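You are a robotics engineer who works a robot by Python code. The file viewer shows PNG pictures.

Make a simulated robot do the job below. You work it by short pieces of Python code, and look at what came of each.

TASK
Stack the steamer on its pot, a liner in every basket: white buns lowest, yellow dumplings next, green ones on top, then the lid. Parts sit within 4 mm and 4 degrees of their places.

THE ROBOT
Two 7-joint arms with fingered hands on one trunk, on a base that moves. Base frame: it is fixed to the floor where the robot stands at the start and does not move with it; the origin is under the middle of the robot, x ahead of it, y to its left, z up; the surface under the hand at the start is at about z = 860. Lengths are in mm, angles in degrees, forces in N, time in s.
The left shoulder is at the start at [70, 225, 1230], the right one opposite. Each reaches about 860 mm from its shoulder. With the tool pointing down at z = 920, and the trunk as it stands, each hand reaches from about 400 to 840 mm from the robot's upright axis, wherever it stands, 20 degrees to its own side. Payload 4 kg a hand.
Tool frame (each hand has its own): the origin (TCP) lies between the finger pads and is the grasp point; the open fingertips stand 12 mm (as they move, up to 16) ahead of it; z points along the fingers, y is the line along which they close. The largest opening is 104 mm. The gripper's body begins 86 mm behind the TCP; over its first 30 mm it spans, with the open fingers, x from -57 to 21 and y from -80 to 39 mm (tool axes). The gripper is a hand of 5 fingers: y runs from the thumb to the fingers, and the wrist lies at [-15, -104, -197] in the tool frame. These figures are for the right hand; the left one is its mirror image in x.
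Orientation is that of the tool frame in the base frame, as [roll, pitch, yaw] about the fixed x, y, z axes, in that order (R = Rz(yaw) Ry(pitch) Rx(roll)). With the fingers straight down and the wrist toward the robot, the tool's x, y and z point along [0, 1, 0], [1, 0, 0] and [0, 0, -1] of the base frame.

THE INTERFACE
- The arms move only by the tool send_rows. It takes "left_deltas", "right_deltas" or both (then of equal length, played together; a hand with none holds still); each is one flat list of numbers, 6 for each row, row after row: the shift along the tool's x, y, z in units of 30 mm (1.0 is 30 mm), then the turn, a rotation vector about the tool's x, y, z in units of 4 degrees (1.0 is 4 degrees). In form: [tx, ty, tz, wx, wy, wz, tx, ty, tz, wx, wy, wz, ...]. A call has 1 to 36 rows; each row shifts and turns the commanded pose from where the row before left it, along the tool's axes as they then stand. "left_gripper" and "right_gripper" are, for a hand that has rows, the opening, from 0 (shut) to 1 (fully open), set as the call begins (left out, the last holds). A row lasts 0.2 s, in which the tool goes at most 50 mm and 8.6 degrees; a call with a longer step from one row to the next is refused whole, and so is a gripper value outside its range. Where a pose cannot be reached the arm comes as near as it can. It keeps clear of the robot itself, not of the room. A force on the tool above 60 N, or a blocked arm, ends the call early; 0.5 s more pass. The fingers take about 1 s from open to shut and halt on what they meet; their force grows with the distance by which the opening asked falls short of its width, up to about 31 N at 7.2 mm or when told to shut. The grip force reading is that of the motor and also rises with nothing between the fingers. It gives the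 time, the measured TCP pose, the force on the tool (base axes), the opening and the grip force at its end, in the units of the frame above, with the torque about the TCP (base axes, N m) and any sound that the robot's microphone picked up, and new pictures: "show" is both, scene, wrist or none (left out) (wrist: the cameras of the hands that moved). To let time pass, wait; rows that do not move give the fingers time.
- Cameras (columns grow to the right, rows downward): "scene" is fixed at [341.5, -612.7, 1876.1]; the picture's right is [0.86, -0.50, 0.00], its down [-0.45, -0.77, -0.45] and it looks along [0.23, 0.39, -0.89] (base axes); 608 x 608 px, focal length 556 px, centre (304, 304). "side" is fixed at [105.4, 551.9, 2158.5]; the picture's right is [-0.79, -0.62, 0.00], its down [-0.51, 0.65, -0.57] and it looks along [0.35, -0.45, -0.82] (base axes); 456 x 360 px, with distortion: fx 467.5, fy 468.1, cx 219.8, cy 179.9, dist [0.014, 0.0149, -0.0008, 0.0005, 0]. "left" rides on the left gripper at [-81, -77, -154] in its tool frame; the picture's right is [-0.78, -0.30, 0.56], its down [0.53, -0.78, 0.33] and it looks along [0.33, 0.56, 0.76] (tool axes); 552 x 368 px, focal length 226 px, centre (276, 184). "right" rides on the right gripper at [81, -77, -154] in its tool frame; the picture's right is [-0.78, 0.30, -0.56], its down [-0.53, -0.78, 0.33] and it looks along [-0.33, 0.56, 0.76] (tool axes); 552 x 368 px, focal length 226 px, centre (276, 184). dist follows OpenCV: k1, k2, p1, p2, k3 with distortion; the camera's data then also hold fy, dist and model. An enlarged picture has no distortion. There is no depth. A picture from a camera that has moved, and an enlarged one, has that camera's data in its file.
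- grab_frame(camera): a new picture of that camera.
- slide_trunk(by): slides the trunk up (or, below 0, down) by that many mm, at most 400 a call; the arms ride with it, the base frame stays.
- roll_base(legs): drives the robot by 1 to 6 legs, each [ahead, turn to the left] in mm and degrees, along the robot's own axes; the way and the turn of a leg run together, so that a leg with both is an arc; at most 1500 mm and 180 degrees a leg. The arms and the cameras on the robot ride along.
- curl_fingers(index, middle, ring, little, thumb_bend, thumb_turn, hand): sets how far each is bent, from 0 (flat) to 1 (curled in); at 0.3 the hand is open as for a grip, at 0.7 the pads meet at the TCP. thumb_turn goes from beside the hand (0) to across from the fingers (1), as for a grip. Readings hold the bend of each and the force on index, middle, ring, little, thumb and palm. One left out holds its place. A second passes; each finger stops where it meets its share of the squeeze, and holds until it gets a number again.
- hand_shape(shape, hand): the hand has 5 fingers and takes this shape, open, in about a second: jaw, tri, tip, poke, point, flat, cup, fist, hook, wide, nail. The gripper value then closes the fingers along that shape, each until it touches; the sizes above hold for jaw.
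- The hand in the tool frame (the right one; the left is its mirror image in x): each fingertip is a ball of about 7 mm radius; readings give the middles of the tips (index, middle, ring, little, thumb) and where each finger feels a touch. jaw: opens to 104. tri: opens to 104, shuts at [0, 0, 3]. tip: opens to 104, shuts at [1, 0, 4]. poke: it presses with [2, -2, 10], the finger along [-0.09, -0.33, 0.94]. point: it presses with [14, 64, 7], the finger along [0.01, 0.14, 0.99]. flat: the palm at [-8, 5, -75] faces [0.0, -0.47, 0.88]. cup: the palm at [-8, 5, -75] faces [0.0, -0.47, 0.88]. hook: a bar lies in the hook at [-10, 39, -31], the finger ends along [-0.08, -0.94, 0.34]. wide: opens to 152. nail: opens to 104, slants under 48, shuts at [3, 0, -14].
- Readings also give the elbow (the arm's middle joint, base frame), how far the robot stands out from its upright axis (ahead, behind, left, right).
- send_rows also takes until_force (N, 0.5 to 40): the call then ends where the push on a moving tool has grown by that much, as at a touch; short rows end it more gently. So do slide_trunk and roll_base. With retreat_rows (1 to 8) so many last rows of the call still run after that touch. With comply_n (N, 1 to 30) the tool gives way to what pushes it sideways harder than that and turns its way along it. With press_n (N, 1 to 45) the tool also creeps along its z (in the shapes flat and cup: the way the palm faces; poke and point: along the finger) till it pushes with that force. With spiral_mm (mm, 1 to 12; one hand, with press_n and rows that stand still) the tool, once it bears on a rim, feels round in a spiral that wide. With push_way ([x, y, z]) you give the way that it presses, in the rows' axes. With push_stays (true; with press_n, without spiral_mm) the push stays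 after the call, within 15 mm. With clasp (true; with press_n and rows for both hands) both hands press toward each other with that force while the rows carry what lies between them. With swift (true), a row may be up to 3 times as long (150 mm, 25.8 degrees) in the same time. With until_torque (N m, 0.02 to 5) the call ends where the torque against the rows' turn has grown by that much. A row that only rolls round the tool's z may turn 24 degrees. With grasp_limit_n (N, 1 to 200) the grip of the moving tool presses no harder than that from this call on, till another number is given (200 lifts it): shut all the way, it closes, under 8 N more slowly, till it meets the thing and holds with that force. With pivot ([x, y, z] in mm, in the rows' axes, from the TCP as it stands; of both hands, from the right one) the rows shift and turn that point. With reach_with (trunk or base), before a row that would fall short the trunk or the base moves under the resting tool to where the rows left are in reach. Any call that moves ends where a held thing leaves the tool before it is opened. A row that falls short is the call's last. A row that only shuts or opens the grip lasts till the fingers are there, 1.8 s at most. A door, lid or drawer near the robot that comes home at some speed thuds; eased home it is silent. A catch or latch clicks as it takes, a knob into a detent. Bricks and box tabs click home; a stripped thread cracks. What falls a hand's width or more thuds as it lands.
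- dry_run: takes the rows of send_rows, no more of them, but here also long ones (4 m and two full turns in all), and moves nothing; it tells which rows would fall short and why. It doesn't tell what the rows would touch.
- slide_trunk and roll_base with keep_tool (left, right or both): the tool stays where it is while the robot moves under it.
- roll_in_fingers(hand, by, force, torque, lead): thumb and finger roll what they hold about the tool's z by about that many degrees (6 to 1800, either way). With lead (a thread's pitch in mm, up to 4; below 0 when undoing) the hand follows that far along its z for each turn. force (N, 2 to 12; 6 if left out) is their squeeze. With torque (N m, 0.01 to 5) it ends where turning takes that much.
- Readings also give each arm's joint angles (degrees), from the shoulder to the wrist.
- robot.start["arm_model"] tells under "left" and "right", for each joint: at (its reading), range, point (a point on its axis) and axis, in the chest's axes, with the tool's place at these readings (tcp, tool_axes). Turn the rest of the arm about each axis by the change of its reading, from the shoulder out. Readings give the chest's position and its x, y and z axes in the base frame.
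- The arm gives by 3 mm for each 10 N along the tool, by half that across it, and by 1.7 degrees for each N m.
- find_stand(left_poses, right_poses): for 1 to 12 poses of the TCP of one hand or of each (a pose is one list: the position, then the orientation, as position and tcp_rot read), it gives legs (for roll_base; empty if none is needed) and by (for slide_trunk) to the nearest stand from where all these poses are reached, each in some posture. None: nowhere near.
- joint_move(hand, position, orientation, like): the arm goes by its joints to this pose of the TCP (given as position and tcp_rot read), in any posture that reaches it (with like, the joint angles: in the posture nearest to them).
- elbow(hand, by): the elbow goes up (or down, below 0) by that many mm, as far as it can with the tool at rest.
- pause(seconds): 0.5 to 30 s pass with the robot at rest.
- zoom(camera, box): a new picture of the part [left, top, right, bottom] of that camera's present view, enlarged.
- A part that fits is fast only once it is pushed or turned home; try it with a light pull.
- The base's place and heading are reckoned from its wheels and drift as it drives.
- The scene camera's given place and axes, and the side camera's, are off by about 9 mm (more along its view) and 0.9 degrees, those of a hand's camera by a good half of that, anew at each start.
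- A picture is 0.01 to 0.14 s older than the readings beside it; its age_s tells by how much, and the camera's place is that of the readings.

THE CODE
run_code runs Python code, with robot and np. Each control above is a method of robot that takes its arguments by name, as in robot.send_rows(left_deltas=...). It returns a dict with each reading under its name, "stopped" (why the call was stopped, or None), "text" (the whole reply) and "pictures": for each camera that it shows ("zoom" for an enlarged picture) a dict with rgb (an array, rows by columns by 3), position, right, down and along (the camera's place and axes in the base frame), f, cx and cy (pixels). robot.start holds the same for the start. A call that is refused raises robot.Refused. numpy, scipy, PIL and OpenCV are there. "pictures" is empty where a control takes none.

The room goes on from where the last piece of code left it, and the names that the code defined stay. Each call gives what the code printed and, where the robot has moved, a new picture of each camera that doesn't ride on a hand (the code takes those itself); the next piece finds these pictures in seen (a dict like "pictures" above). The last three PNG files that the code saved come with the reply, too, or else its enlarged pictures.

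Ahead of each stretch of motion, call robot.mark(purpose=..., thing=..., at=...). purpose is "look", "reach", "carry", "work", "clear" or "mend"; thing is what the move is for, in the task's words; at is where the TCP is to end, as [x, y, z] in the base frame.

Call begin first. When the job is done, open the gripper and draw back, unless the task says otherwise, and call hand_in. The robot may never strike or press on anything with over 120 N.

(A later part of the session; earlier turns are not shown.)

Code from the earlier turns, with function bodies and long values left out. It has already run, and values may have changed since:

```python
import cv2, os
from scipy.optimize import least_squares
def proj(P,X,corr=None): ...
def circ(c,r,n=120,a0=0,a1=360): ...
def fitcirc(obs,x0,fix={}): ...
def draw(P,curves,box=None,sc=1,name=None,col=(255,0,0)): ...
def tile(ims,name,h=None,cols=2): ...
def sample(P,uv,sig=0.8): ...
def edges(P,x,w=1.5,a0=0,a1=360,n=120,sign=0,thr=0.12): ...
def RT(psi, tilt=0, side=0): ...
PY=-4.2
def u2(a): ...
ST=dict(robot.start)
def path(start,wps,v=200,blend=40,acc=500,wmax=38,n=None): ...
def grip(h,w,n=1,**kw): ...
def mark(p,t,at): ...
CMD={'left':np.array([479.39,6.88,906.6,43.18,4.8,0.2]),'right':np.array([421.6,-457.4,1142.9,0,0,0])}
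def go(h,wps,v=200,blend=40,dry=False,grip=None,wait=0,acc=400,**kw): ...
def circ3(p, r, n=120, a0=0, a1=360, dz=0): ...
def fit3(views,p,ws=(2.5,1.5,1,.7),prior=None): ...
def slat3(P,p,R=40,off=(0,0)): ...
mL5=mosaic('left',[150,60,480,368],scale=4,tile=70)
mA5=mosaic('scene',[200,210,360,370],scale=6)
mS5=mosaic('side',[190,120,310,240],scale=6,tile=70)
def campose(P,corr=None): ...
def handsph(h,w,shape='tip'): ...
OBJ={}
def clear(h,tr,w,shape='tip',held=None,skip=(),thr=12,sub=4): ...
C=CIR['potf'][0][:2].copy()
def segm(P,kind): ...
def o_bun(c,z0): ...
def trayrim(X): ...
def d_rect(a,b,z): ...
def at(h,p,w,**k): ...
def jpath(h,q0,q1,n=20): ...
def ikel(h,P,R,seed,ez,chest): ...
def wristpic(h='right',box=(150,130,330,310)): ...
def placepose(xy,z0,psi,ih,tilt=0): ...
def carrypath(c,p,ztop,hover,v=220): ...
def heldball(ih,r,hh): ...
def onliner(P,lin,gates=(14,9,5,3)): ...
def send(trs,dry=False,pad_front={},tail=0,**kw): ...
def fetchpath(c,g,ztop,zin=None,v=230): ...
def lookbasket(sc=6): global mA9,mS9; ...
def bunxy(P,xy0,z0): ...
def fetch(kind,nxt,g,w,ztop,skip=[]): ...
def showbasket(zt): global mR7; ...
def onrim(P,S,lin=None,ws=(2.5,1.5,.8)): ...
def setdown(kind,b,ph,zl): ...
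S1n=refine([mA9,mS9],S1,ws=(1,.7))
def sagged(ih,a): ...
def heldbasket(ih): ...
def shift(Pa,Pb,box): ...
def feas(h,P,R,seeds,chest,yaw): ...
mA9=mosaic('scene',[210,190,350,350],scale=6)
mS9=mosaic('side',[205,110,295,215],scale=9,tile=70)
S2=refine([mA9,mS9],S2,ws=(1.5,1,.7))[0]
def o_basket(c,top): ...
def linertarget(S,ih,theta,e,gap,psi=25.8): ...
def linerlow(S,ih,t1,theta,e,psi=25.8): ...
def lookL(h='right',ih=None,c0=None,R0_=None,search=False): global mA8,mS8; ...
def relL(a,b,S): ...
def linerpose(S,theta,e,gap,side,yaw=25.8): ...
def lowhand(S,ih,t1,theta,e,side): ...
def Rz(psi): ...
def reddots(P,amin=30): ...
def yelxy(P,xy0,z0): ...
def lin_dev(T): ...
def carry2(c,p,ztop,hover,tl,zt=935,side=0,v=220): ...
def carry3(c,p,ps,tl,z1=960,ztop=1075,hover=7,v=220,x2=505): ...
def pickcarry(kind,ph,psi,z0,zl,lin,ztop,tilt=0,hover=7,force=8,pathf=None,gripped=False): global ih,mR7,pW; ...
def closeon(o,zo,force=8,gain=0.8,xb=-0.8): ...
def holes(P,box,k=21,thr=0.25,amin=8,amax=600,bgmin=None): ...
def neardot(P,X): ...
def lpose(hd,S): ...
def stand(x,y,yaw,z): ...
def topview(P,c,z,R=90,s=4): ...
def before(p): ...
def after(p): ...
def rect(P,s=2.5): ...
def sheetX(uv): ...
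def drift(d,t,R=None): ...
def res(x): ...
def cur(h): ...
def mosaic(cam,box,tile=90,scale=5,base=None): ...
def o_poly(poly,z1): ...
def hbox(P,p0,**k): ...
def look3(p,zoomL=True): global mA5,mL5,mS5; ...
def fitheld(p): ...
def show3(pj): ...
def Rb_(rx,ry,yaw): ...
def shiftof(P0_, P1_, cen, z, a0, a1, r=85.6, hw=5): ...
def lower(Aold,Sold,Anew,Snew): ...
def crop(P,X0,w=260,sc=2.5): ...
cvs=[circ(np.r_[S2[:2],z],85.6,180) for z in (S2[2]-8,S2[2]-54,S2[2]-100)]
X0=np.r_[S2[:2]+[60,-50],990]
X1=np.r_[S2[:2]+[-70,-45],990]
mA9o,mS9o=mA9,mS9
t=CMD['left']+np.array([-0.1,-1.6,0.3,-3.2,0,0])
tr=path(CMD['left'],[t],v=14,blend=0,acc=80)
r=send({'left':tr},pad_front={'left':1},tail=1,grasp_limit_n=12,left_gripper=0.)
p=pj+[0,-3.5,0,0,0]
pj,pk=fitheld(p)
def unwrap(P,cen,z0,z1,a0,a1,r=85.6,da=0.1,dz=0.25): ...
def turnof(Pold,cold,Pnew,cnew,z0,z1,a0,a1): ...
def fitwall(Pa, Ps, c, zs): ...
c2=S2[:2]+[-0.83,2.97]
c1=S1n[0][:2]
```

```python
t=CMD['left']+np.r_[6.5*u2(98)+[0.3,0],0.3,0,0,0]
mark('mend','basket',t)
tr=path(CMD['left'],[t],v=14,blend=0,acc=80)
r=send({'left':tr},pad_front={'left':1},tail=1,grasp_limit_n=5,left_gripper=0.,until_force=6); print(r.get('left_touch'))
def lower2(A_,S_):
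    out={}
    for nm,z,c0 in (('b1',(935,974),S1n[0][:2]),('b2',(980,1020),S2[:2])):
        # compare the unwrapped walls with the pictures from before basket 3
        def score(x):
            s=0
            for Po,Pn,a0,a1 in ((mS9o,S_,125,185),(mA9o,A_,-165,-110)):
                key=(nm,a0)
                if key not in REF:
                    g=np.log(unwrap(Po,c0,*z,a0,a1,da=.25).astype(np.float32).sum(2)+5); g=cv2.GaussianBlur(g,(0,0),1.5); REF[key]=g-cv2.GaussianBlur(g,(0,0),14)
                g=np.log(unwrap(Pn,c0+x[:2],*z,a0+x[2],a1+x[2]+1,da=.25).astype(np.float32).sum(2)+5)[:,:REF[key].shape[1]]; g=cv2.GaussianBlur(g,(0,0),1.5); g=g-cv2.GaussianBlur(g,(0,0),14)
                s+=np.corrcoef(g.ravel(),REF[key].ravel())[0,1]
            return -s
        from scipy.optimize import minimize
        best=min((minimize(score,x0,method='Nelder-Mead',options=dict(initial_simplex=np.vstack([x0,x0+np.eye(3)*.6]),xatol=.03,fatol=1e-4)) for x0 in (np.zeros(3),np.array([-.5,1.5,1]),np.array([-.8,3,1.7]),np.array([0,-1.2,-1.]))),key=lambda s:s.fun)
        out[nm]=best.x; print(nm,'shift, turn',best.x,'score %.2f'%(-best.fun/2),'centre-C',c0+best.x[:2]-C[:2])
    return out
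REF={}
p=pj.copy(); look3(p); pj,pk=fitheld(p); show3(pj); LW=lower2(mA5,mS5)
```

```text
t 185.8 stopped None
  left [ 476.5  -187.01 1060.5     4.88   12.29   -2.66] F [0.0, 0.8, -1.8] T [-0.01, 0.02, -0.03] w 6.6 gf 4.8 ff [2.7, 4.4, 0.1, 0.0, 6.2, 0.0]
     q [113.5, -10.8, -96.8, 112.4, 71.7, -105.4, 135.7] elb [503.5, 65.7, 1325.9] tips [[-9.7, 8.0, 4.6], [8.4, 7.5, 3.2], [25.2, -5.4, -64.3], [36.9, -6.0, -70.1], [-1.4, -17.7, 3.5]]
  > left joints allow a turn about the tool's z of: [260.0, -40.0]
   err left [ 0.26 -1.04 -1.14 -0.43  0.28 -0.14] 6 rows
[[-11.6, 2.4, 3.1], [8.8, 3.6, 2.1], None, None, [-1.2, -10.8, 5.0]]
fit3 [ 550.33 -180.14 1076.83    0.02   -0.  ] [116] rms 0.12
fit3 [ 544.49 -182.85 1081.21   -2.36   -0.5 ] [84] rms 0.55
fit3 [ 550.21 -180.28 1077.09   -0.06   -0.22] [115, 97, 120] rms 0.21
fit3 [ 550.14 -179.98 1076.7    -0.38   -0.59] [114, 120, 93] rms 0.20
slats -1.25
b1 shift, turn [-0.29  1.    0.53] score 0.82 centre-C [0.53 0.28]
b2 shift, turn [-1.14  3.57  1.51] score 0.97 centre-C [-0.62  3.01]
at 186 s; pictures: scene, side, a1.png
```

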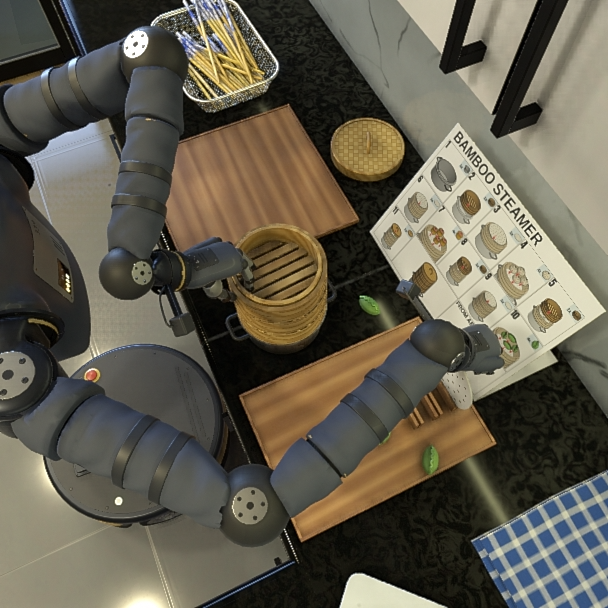

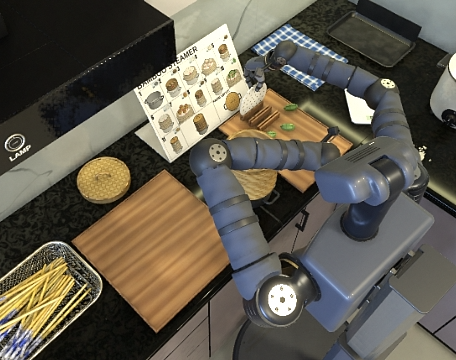

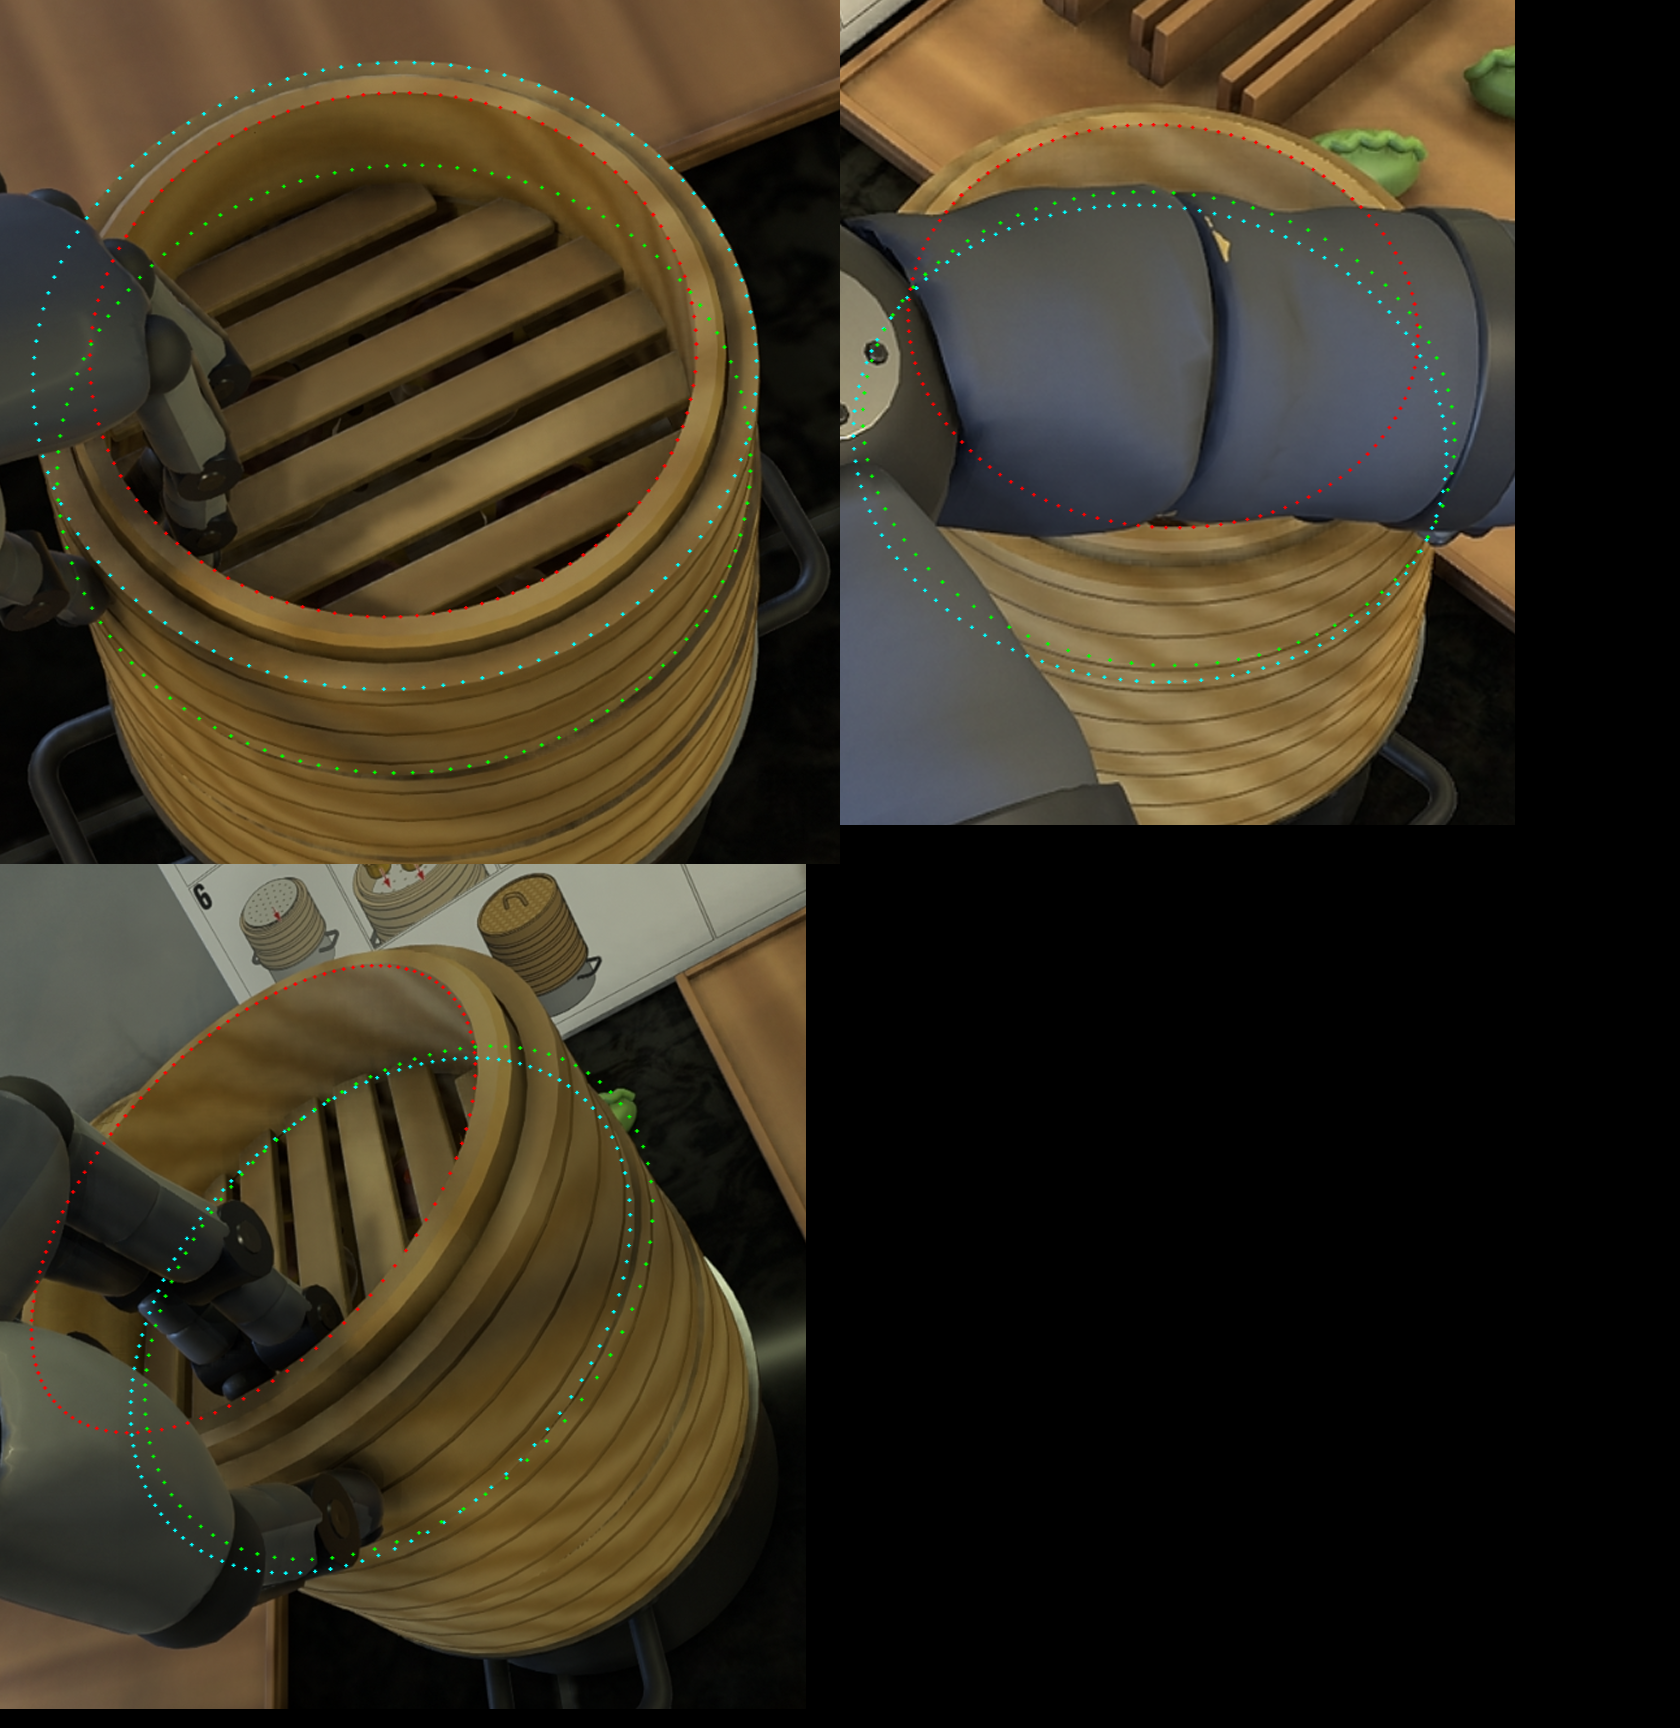

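```python
c3=np.array([550.3,-180.15]); c2=S2[:2]+LW['b2'][:2]
OBJ['S3']=o_basket(c3,1076.8); OBJ['S2']=o_basket(c2,1030.8)
PHI=62; Wp=50; tipT=np.array([-8.9,Wp/2+7.5,3.8]); Ro=(-82,55,0); Rp=RT(*Ro)
def tcpfor(tip): return np.r_[tip-Rp@tipT,Ro]
k0=np.r_[c3+(85.6+7)*u2(PHI),1022.3]; dirp=np.r_[u2(-57),0]
pre=tcpfor(k0+np.r_[5*u2(PHI+25),0]); print(k0,pre)
c=CMD['left']
tr=path(c,[np.r_[c[:2]-5*u2(5),1112,c[3:]],np.r_[505,-40,1100,-45,35,0],pre+[-6,45,8,0,0,0],pre],v=[130,220,220,60],blend=[22,45,20,0],acc=380)
clear('left',tr,Wp,shape='tri',thr=15,skip=['table']); clear('left',tr[6:-5],Wp,shape='tri',thr=30,skip=['table'])
clear('left',np.array([tcpfor(k0),tcpfor(k0)]),Wp,shape='tri',thr=15,skip=['table'])
A,nm=handsph('left',Wp,'tri'); X=tcpfor(k0)[:3]+A[:,:3]@Rp.T; dd=np.hypot(*(X[:,:2]-c3).T)-85.6-A[:,3]; print([(nm[i],round(dd[i],1),round(X[i,2])) for i in np.argsort(dd)[:8]])
send({'left':np.vstack([tr,tcpfor(k0+12*dirp)])},dry=True); print(np.round(tr[::2]))
```

```text
[ 593.77  -98.39 1022.3 ] [599.82 -70.61 997.86 -82.    55.     0.  ]
clear left : S2~index 7.2@18.0/18; S3~index 4.9@18.0/18
clear left : S3~index 28.3@5.5/7
clear left : S2~index 2.6@0.0/1; S3~index 0.4@0.0/1
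[('index', np.float64(0.7), 1022), ('index', np.float64(2.0), 1026), ('index', np.float64(3.4), 1030), ('index', np.float64(4.7), 1035), ('index', np.float64(4.7), 1035), ('index', np.float64(8.7), 1040), ('middle', np.float64(11.5), 1022), ('middle', np.float64(12.3), 1027)]
19 rows: left hand would fall short: row 7, 8, 9, 10, 11, 12, 13, 14, 15 (row 7: joint 4 at its end (1 is at the shoulder); short by 13.0 mm and 5.0 degrees; another posture of the arm reaches the last pose; with reach_with the robot looks for a place from which the rows are in reach)
[[ 476. -186. 1062.    5.   12.   -3.]
 [ 473. -186. 1090.    5.   12.   -3.]
 [ 479. -154. 1109.   -6.   17.   -2.]
 [ 489. -110. 1106.  -21.   24.   -1.]
 [ 499.  -66. 1102.  -36.   31.   -0.]
 [ 520.  -38. 1084.  -51.   38.   -0.]
 [ 554.  -32. 1048.  -65.   46.    0.]
 [ 587.  -27. 1013.  -79.   53.    0.]
 [ 597.  -52. 1001.  -82.   55.    0.]
 [ 600.  -71.  998.  -82.   55.    0.]]
at 186 s; pictures: scene, side
```

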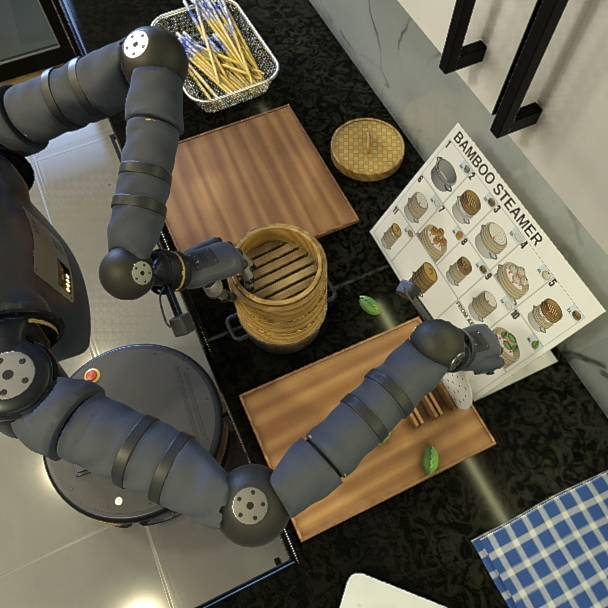

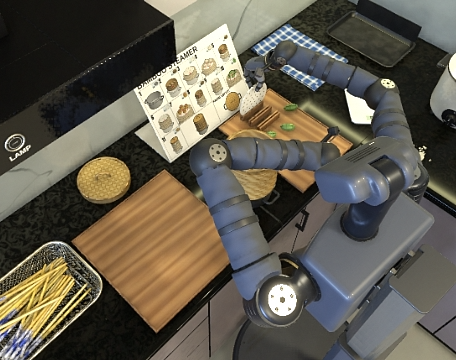

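```python
tr=path(c,[np.r_[c[:2]-2*u2(5),1114,c[3:]],np.r_[590,-45,1108,-62,24,0],pre+[0,40,12,0,-4,0],pre],v=[130,220,220,55],blend=[22,45,18,0],acc=380)
clear('left',tr,Wp,shape='tri',thr=15,skip=['table']); clear('left',tr[4:-4],Wp,shape='tri',thr=30,skip=['table'])
d=send({'left':np.vstack([tr,tcpfor(k0+12*dirp)])},dry=True); print(np.round(tr[::2]))
if 'every row' in d['text']:
    mark('clear','basket',tr[4]); grip('left',Wp)
    mark('mend','basket',pre); r=send({'left':tr},tail=1)
    p=pj.copy(); look3(p); pA=fit3([(mA5,71.24,0,-180,180),(mS5,71.24,0,-180,180)],p,ws=(1.5,1,.7)); print(slat3(mA5,pA,R=32,off=(15,10))); LW=lower2(mA5,mS5)
    cl=cur('left'); tips=cl[:3]+np.array(ST['left_fingertips'])[[0,1,4]]@RT(*cl[3:]).T; print(tips, np.hypot(*(tips[:,:2]-pA[:2]).T)-92.6)
    tile([draw(mA5,[circ3(pA,71.24),tips],[100,50,800,900],sc=.9),draw(mS5,[circ3(pA,71.24),tips],[0,100,700,800],sc=.9),draw(mL5,[circ3(pA,85.6,dz=-54),tips,circ3(pA,85.6,dz=-8)],sc=.9)],'a1.png',cols=2)
```

```text
clear left : S2~index 7.2@19.0/19; S3~index 4.9@19.0/19
clear left : S3~thumb 17.5@2.2/11
20 rows: every row is in reach
[[ 476. -186. 1062.    5.   12.   -3.]
 [ 475. -186. 1089.    5.   12.   -3.]
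 [ 493. -164. 1113.   -5.   14.   -2.]
 [ 520. -130. 1112.  -21.   17.   -2.]
 [ 547.  -97. 1110.  -37.   20.   -1.]
 [ 575.  -63. 1109.  -53.   22.   -0.]
 [ 592.  -42. 1085.  -67.   30.   -0.]
 [ 597.  -35. 1038.  -76.   43.    0.]
 [ 600.  -43. 1006.  -82.   52.    0.]
 [ 600.  -64. 1000.  -82.   54.    0.]]
t 187.5 stopped None
  left [ 476.2  -187.21 1060.1     4.88   12.29   -2.66] F [0.3, 0.3, 0.5] T [-0.01, 0.01, 0.0] w 50.2 gf 0.2 ff [0.1, 0.1, 0.0, 0.0, 0.0, 0.1]
     q [113.5, -10.9, -96.9, 112.4, 71.6, -105.4, 135.8] elb [498.6, 70.9, 1324.2] tips [[-9.3, 31.8, 4.0], [8.8, 31.6, 2.3], [25.1, -6.5, -55.7], [35.6, -8.4, -63.1], [0.2, -33.0, 2.7]]
  > left joints allow a turn about the tool's z of: [260.0, -40.0]
t 191.9 stopped None
  left [601.07 -72.2  995.4  -83.06  55.     0.7 ] F [0.4, -0.7, -0.5] T [-0.01, 0.0, -0.02] w 50.6 gf 0.0 ff [0.0, 0.1, 0.0, 0.1, 0.0, 0.0]
     q [72.3, 54.3, -100.1, 109.8, 39.3, 24.4, 29.5] elb [466.5, 413.9, 1132.8] tips [[-7.7, 32.3, 4.9], [8.8, 31.6, 2.3], [25.1, -6.5, -55.7], [36.4, -8.4, -62.2], [0.2, -33.0, 2.7]]
  > left joints allow a turn about the tool's z of: [250.0, -20.0]
   err left [ 1.25 -1.58 -2.46 -1.06 -0.    0.7 ] 20 rows
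fit3 [ 550.03 -180.31 1076.96   -0.04   -0.06] [119, 119] rms 0.09
179.0
b1 shift, turn [-0.3   1.    0.02] score 0.85 centre-C [0.52 0.28]
b2 shift, turn [-1.16  3.59  1.52] score 0.97 centre-C [-0.64  3.03]
[[ 596.22  -95.57 1018.99]
 [ 612.24  -90.91 1020.03]
 [ 599.28  -55.57  966.82]] [ 3.91 16.32 41.51]
at 192 s; pictures: scene, side, a1.png
```

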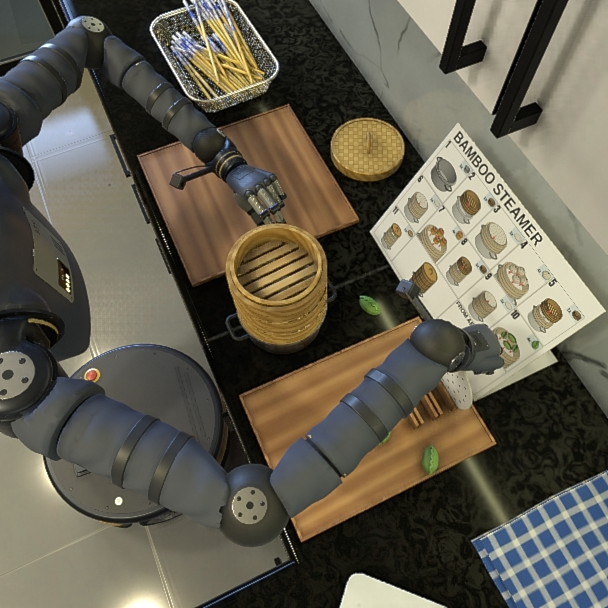

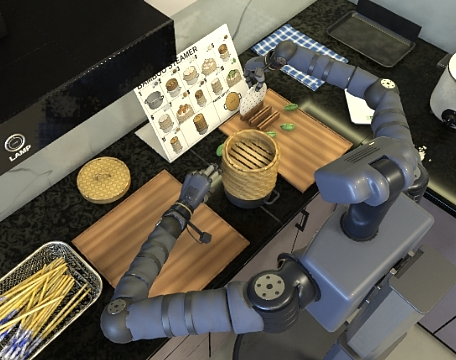

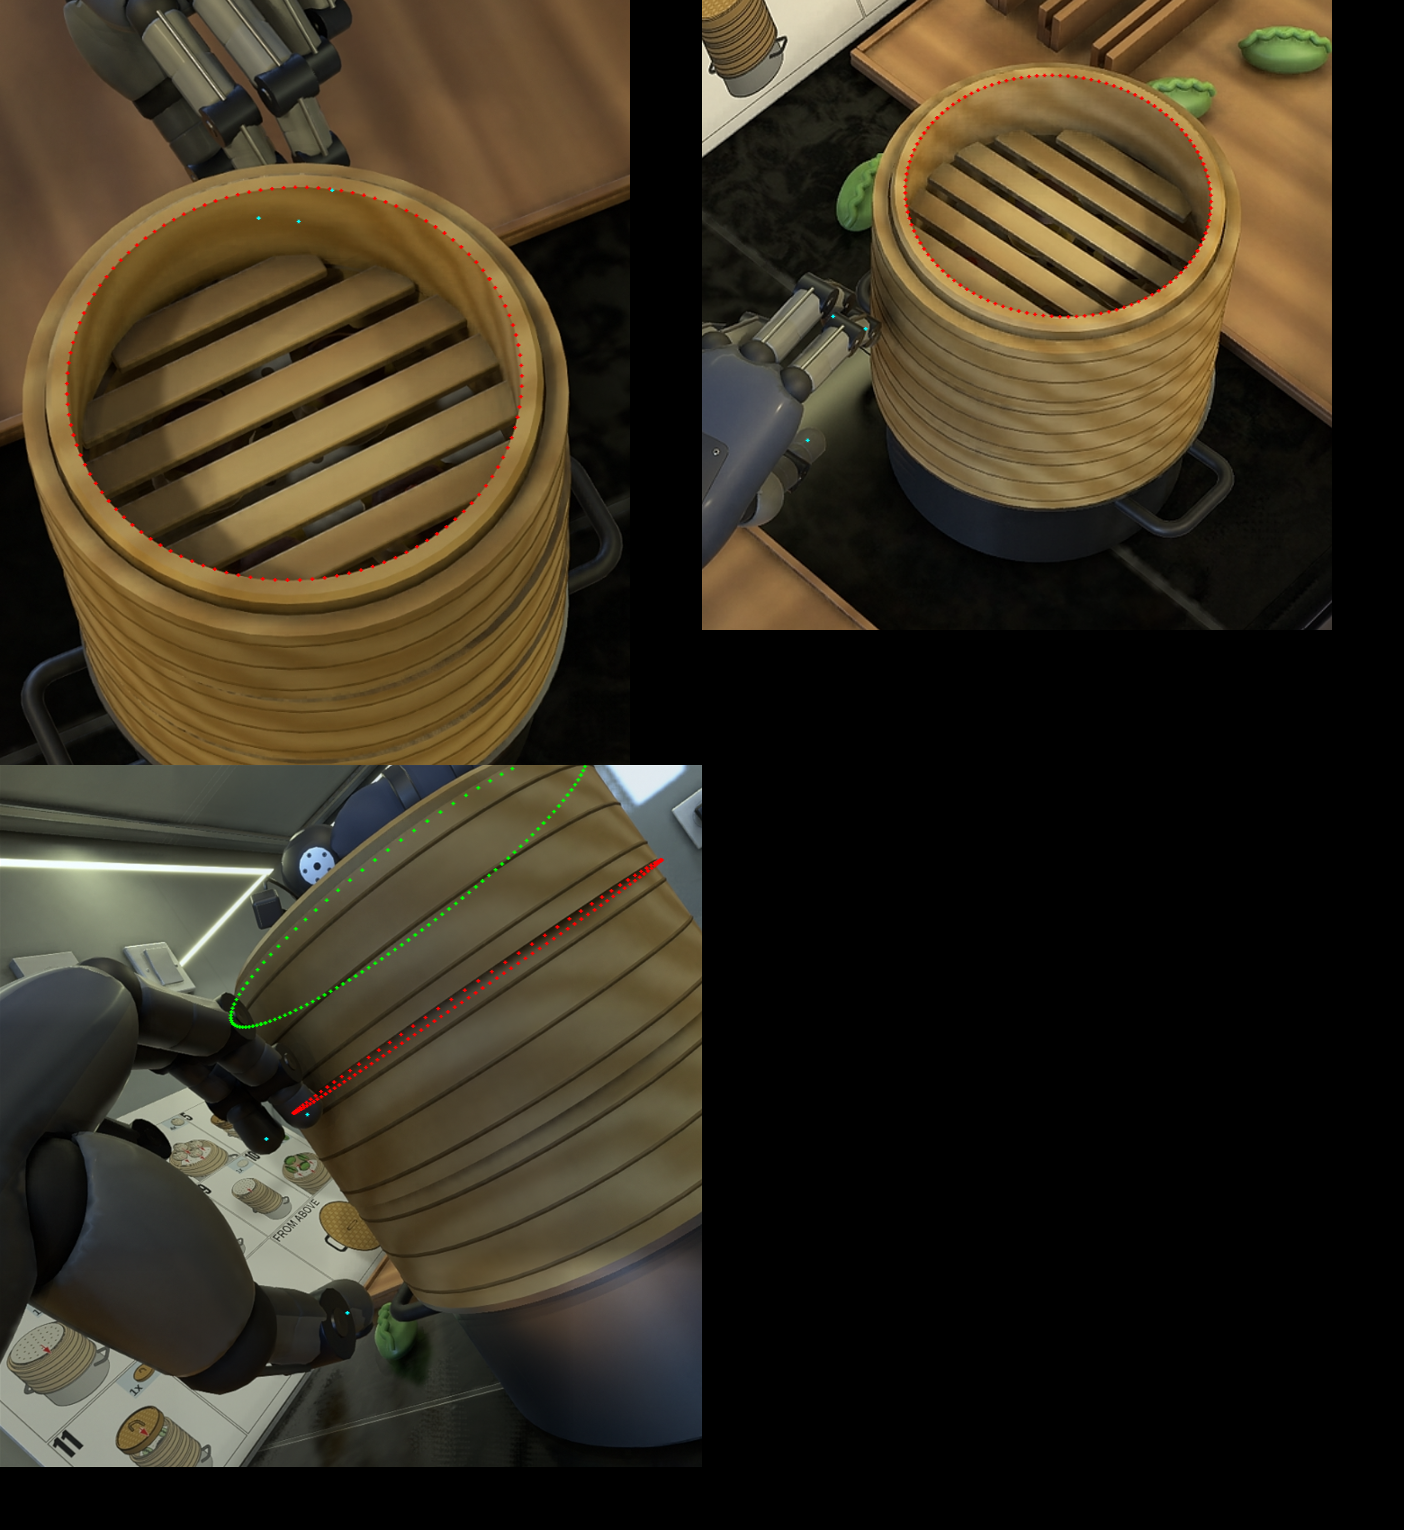

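```python
mZ=mosaic('left',[210,130,330,250],scale=6,tile=60); mZS=mosaic('side',[205,150,245,195],scale=14,tile=45)
tile([draw(mZ,[circ3(pA,85.6,dz=-54,n=400),tips]),draw(mZS,[tips])],'a1.png')
```

```text
at 192 s; pictures: a1.png
```

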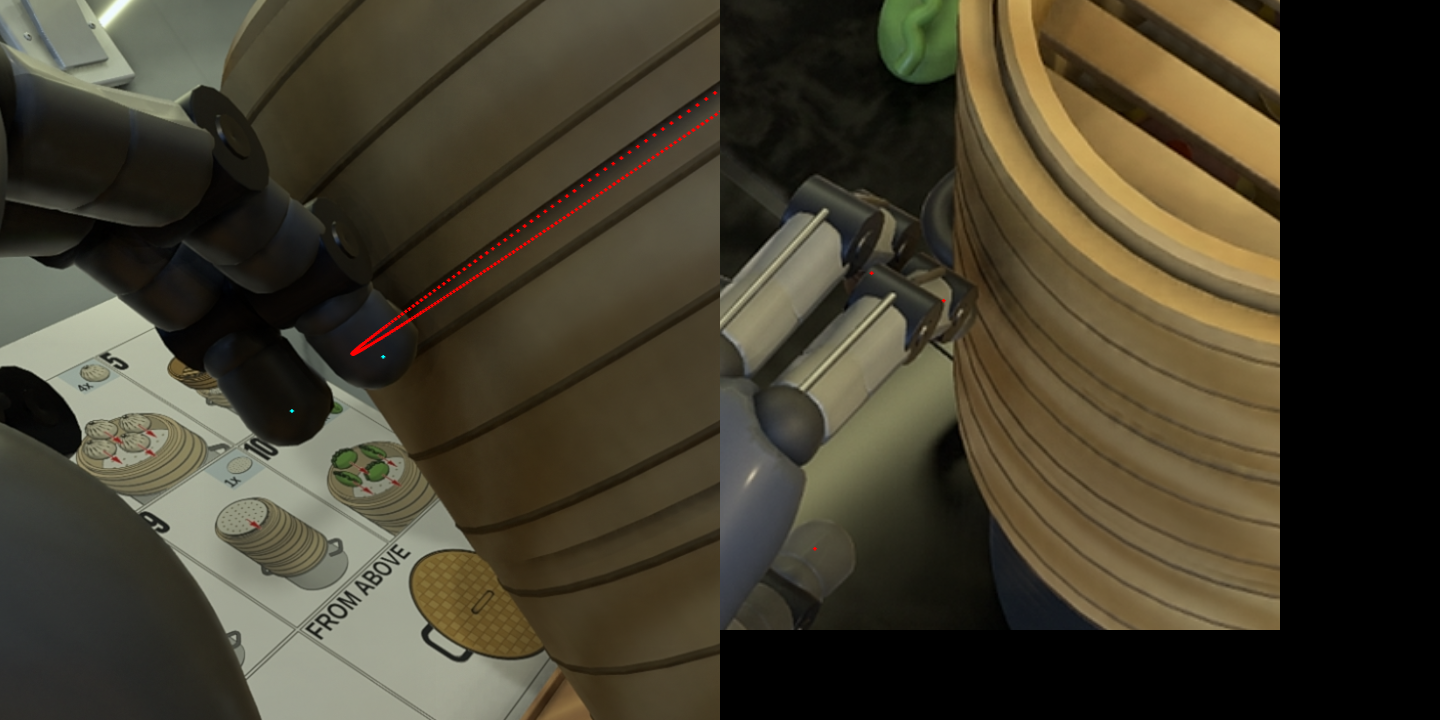

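```python
c3=pA[:2].copy(); tipT=np.array([-8.6,32.0,4.2]); Ro=(-82,61,0); Rp=RT(*Ro); e=cur('left')-CMD['left']
k0=np.r_[c3+92.6*u2(PHI),1022.3]
w1=tcpfor(k0+np.r_[0.8*u2(PHI),0])-np.r_[0.4*e[:3],0,0,0]; w2=tcpfor(k0+8.3*dirp)-np.r_[0.3*e[:3],0,0,0]
mark('mend','basket',w2)
tr=path(CMD['left'],[w1,w2],v=[25,12],blend=1,acc=100)
r=send({'left':tr},tail=1,until_force=7); print(r.get('left_touch'))
def after_push():
    global pA,LW,tips
    look3(pA); pA=fit3([(mA5,71.24,0,-180,180),(mS5,71.24,0,-180,180)],pA,ws=(5,3,1.5,1,.7)); print('basket3 - C',pA[:2]-C[:2],'slats',slat3(mA5,pA,R=32,off=(15,10))-180); LW=lower2(mA5,mS5)
    cl=cur('left'); tips=cl[:3]+np.array(ST['left_fingertips'])[[0,1,4]]@RT(*cl[3:]).T; print(tips[0], np.hypot(*(tips[:,:2]-pA[:2]).T)-92.6)
    tile([draw(mA5,[circ3(pA,71.24),tips],[100,150,800,950],sc=.85),draw(mS5,[circ3(pA,71.24),tips],[0,100,700,800],sc=.85),draw(mL5,[tips],sc=.8)],'a1.png',cols=3)
after_push()
```

```text
t 194.4 stopped None
  left [605.25 -84.6  994.9  -83.22  61.4    0.84] F [0.2, 1.3, -0.4] T [-0.03, 0.0, 0.0] w 49.2 gf 0.1 ff [1.6, 0.0, 0.0, 0.0, 0.1, 0.1]
     q [67.3, 50.9, -97.5, 105.6, 42.9, 30.7, 23.8] elb [468.7, 400.7, 1109.4] tips [[-9.2, 31.0, 3.8], [8.8, 31.6, 2.3], [25.1, -6.5, -55.7], [36.4, -8.4, -62.2], [0.2, -33.0, 2.7]]
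  > left joints allow a turn about the tool's z of: [240.0, -20.0]
   err left [ 1.76  0.23 -2.19 -1.22  0.4   0.84] 12 rows
[[-13.3, 33.7, 12.1], None, None, None, None]
fit3 [ 549.13 -184.09 1076.93   -0.03   -0.08] [118, 120] rms 0.10
basket3 - C [-2.12  1.8 ] slats -2.25
b1 shift, turn [-0.75 -0.23 -0.41] score 0.84 centre-C [ 0.07 -0.95]
b2 shift, turn [-2.09  0.37  0.71] score 0.98 centre-C [-1.57 -0.2 ]
[ 598.33 -103.85 1020.23] [ 1.52 14.49 32.84]
at 194 s; pictures: scene, side, a1.png
```

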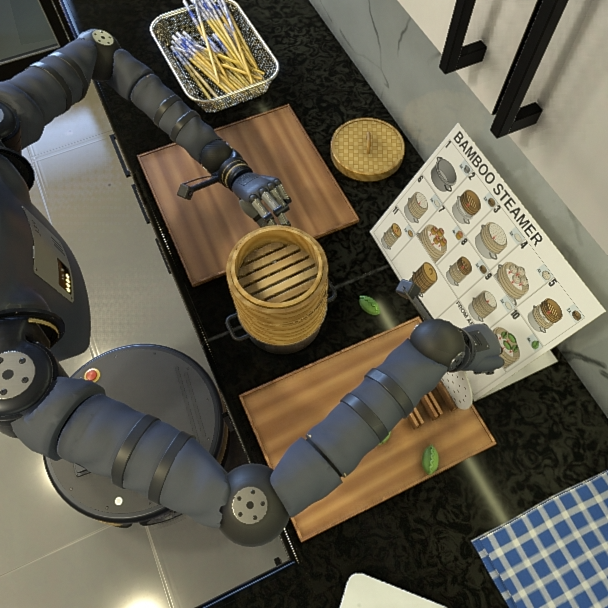

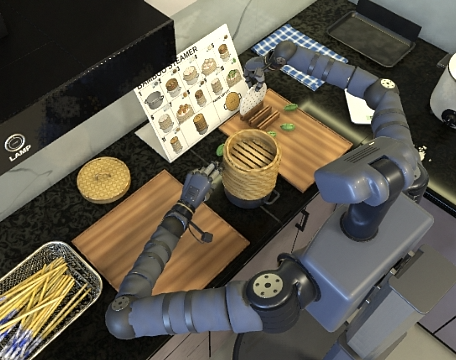

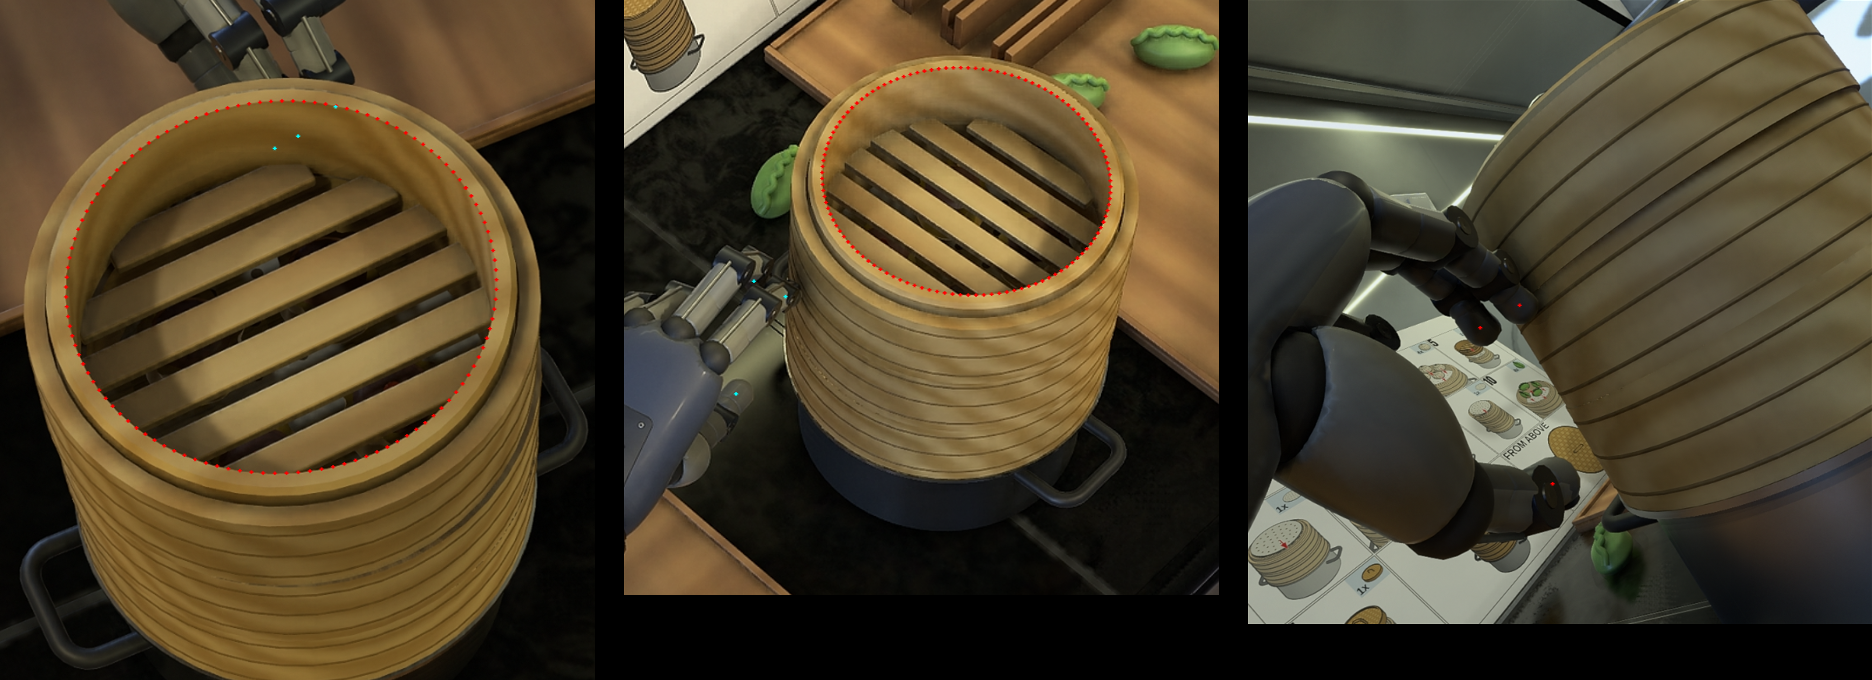

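```python
c3=pA[:2].copy(); c2=S2[:2]+LW['b2'][:2]; OBJ['S3']=o_basket(c3,1076.9); OBJ['S2']=o_basket(c2,1030.8); OBJ['S1']=o_basket(S1n[0][:2]+LW['b1'][:2],984.7)
PHI=143; tipM=np.array([8.4,32.0,3.4]); Ro=(-76,60,0); Rp=RT(*Ro); tipT=tipM
def tipat(phi,r,z=1025.): return tcpfor(np.r_[c3+r*u2(phi),z])
pre=tipat(PHI,92.6+4.5); c=CMD['left']
tr=path(c,[c+np.r_[-12,22,2,1,0,0],tipat(92,114),tipat(128,114),pre],v=[100,150,150,55],blend=[10,25,14,0],acc=350)
clear('left',tr[2:],Wp,shape='tri',thr=15,skip=['table']); clear('left',tr[3:-3],Wp,shape='tri',thr=15,skip=['table'])
A,nm=handsph('left',Wp,'tri'); X=tipat(PHI,92.6)[:3]+A[:,:3]@Rp.T; dd=np.hypot(*(X[:,:2]-c3).T)-85.6-A[:,3]; print([(nm[i],round(dd[i],1),round(X[i,2])) for i in np.argsort(dd)[:12]])
d=send({'left':np.vstack([tr,tipat(PHI,88)])},dry=True); print(np.round(tr))
if 'every row' in d['text']:
    mark('mend','basket',pre); r=send({'left':tr},tail=1); after_push()
```

```text
clear left : S2~middle 5.9@8.0/8; S3~middle 4.0@8.0/8
clear left : S2~index 14.9@0.0/4; S3~index 12.8@0.2/4
[('middle', np.float64(-0.1), 1025), ('middle', np.float64(0.8), 1029), ('middle', np.float64(1.8), 1034), ('middle', np.float64(2.7), 1038), ('middle', np.float64(2.7), 1038), ('middle', np.float64(5.8), 1045), ('middle', np.float64(8.9), 1052), ('index', np.float64(11.3), 1025), ('middle', np.float64(12.1), 1059), ('middle', np.float64(12.1), 1059), ('index', np.float64(12.6), 1029), ('index', np.float64(14.0), 1033)]
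11 rows: every row is in reach
[[ 603.  -85.  997.  -82.   61.    0.]
 [ 601.  -80.  998.  -82.   61.    0.]
 [ 591.  -65.  999.  -81.   61.    0.]
 [ 566.  -59.  999.  -79.   61.    0.]
 [ 539.  -56.  999.  -77.   60.    0.]
 [ 512.  -61.  999.  -76.   60.    0.]
 [ 486.  -71.  999.  -76.   60.    0.]
 [ 467.  -82.  999.  -76.   60.    0.]
 [ 462.  -94.  999.  -76.   60.    0.]
 [ 460. -104.  999.  -76.   60.    0.]
 [ 459. -109.  999.  -76.   60.    0.]]
t 196.7 stopped None
  left [ 459.81 -111.29  997.3   -76.92   60.5     0.61] F [0.6, 0.5, 0.4] T [0.01, -0.04, 0.01] w 49.7 gf 0.1 ff [0.0, 0.0, 0.0, 0.1, 0.1, 0.0]
     q [28.9, 50.5, -70.5, 133.6, 102.7, 10.5, -60.8] elb [383.0, 418.5, 1003.4] tips [[-8.9, 31.6, 4.5], [8.8, 31.6, 2.3], [25.1, -6.5, -55.7], [36.4, -8.4, -62.2], [0.2, -33.0, 2.7]]
  > left joints allow a turn about the tool's z of: [0.0, -50.0]
   err left [ 0.96 -1.98 -1.69 -0.92  0.5   0.61] 11 rows
fit3 [ 548.8  -184.41 1079.79   -2.12   -1.41] [73, 74] rms 0.37
basket3 - C [-2.45  1.48] slats -3.0
b1 shift, turn [-0.75 -0.13 -1.33] score 0.43 centre-C [ 0.07 -0.85]
b2 shift, turn [-2.06  0.43  0.96] score 0.59 centre-C [-1.53 -0.14]
[ 455.62 -132.34 1022.54] [14.14  3.4  33.76]
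at 197 s; pictures: scene, side, a1.png
```

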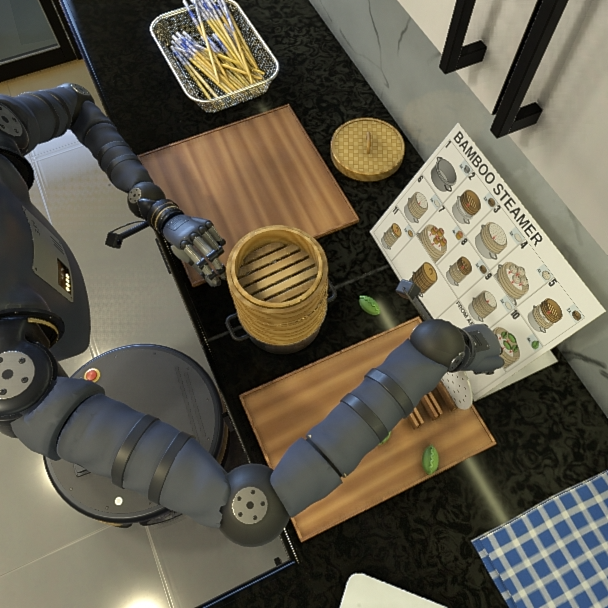

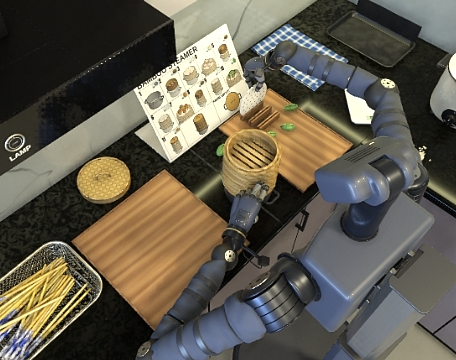

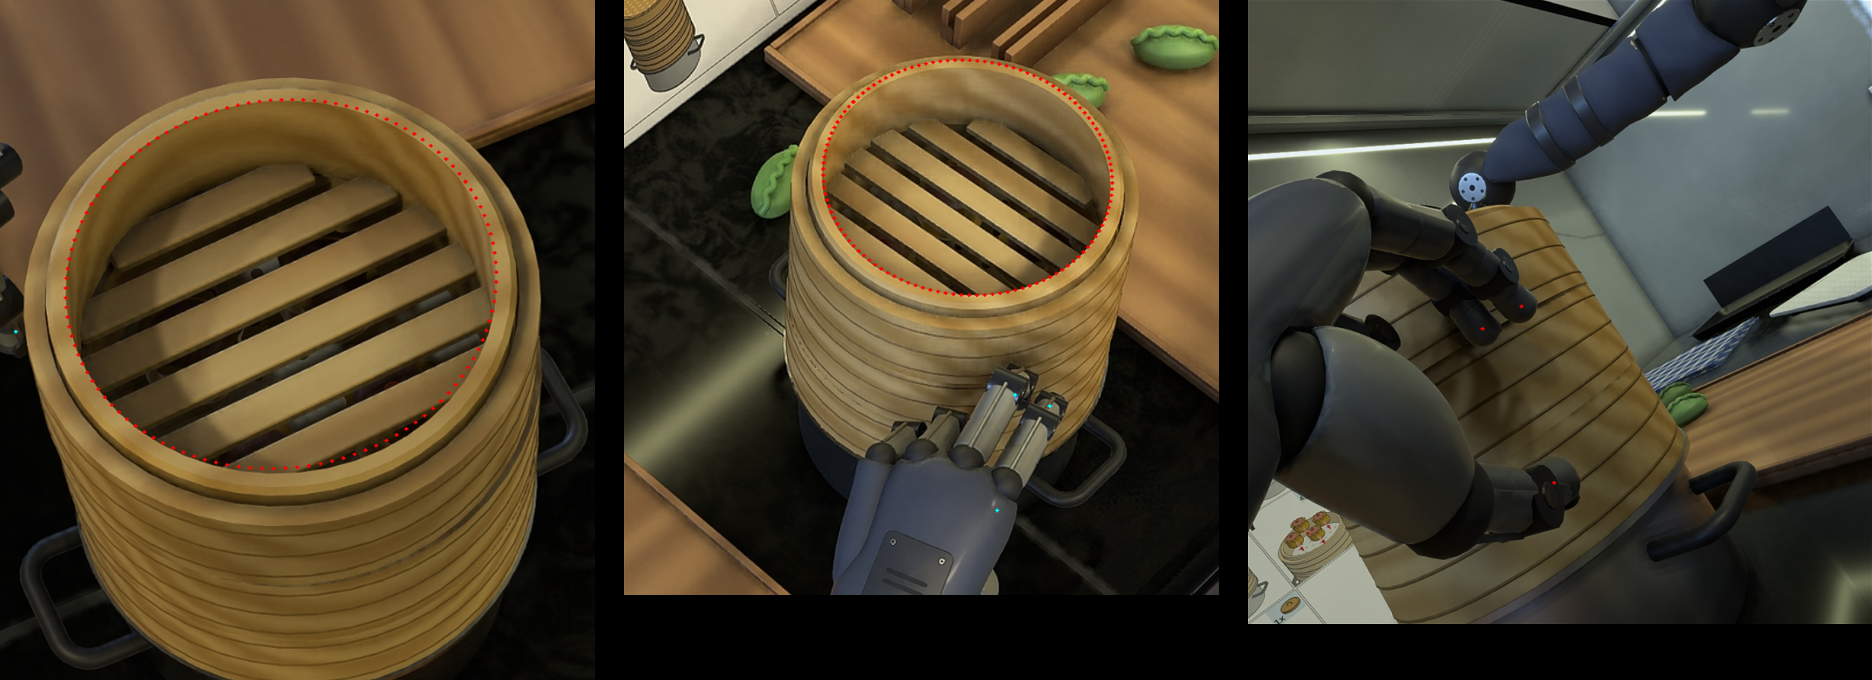

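```python
pA=np.r_[c3,1076.93,0,0]
t=CMD['left']+np.r_[3.4*u2(-37),1.5,0,0,0]
mark('mend','basket',t)
r=go('left',[t],v=8,acc=60,tail=1,until_force=6); print(r.get('left_touch'))
def rim3(p0,views=None):
    best=None
    for d in ([0,0],[1.5,-1.2],[3,-2.4],[-1.5,0],[0,1.5],[0,-1.5]):
        x=np.r_[p0[:2]+d,1076.9,71.24]
        for w in (1.3,1,.7):
            E=[(P,edges(P,x,w)) for P in (views or (mA5,mS5))]; x,rr=fitcirc(E,x,{2:1076.9,3:71.24})
        n=sum(len(e) for _,e in E); sc_=n/(0.1+rr)
        if best is None or sc_>best[0]: best=(sc_,x,rr,n)
    print('rim3 - C',best[1][:2]-C[:2],'rms %.2f'%best[2],best[3]); return np.r_[best[1][:3],0,0]
def after_push():
    global pA,LW,tips
    look3(pA); pA=rim3(pA); print('slats',slat3(mA5,pA,R=32,off=(15,10))-180); LW=lower2(mA5,mS5)
    cl=cur('left'); tips=cl[:3]+np.array(ST['left_fingertips'])[[0,1,4]]@RT(*cl[3:]).T; print(tips[1], np.hypot(*(tips[:,:2]-pA[:2]).T)-92.6)
    tile([draw(mA5,[circ3(pA,71.24),tips],[50,150,800,950],sc=.85),draw(mS5,[circ3(pA,71.24),tips],[0,100,700,800],sc=.85),draw(mL5,[tips],sc=.8)],'a1.png',cols=3)
after_push()
```

```text
t 197.7 stopped None
  left [ 461.21 -112.59  998.4   -76.84   60.5     0.41] F [-0.1, -0.2, 0.1] T [0.04, -0.01, 0.03] w 49.7 gf 0.1 ff [0.1, 0.1, 0.0, 0.0, 0.0, 0.1]
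     q [30.0, 50.3, -70.9, 133.4, 104.0, 10.7, -61.4] elb [384.8, 414.1, 1003.3] tips [[-8.9, 31.6, 4.5], [8.8, 31.6, 2.3], [25.1, -6.5, -55.7], [36.4, -8.4, -62.2], [0.2, -33.0, 2.7]]
  > left joints allow a turn about the tool's z of: [0.0, -50.0]
   err left [-0.35 -1.24 -2.09 -0.84  0.5   0.41] 4 rows
None
rim3 - C [-2.07  1.86] rms 0.11 238
slats -2.25
b1 shift, turn [-0.72 -0.15 -0.37] score 0.48 centre-C [ 0.1  -0.87]
b2 shift, turn [-2.05  0.42  0.67] score 0.59 centre-C [-1.53 -0.15]
[ 473.78 -127.63 1024.8 ] [12.44  1.56 31.88]
at 198 s; pictures: scene, side, a1.png
```

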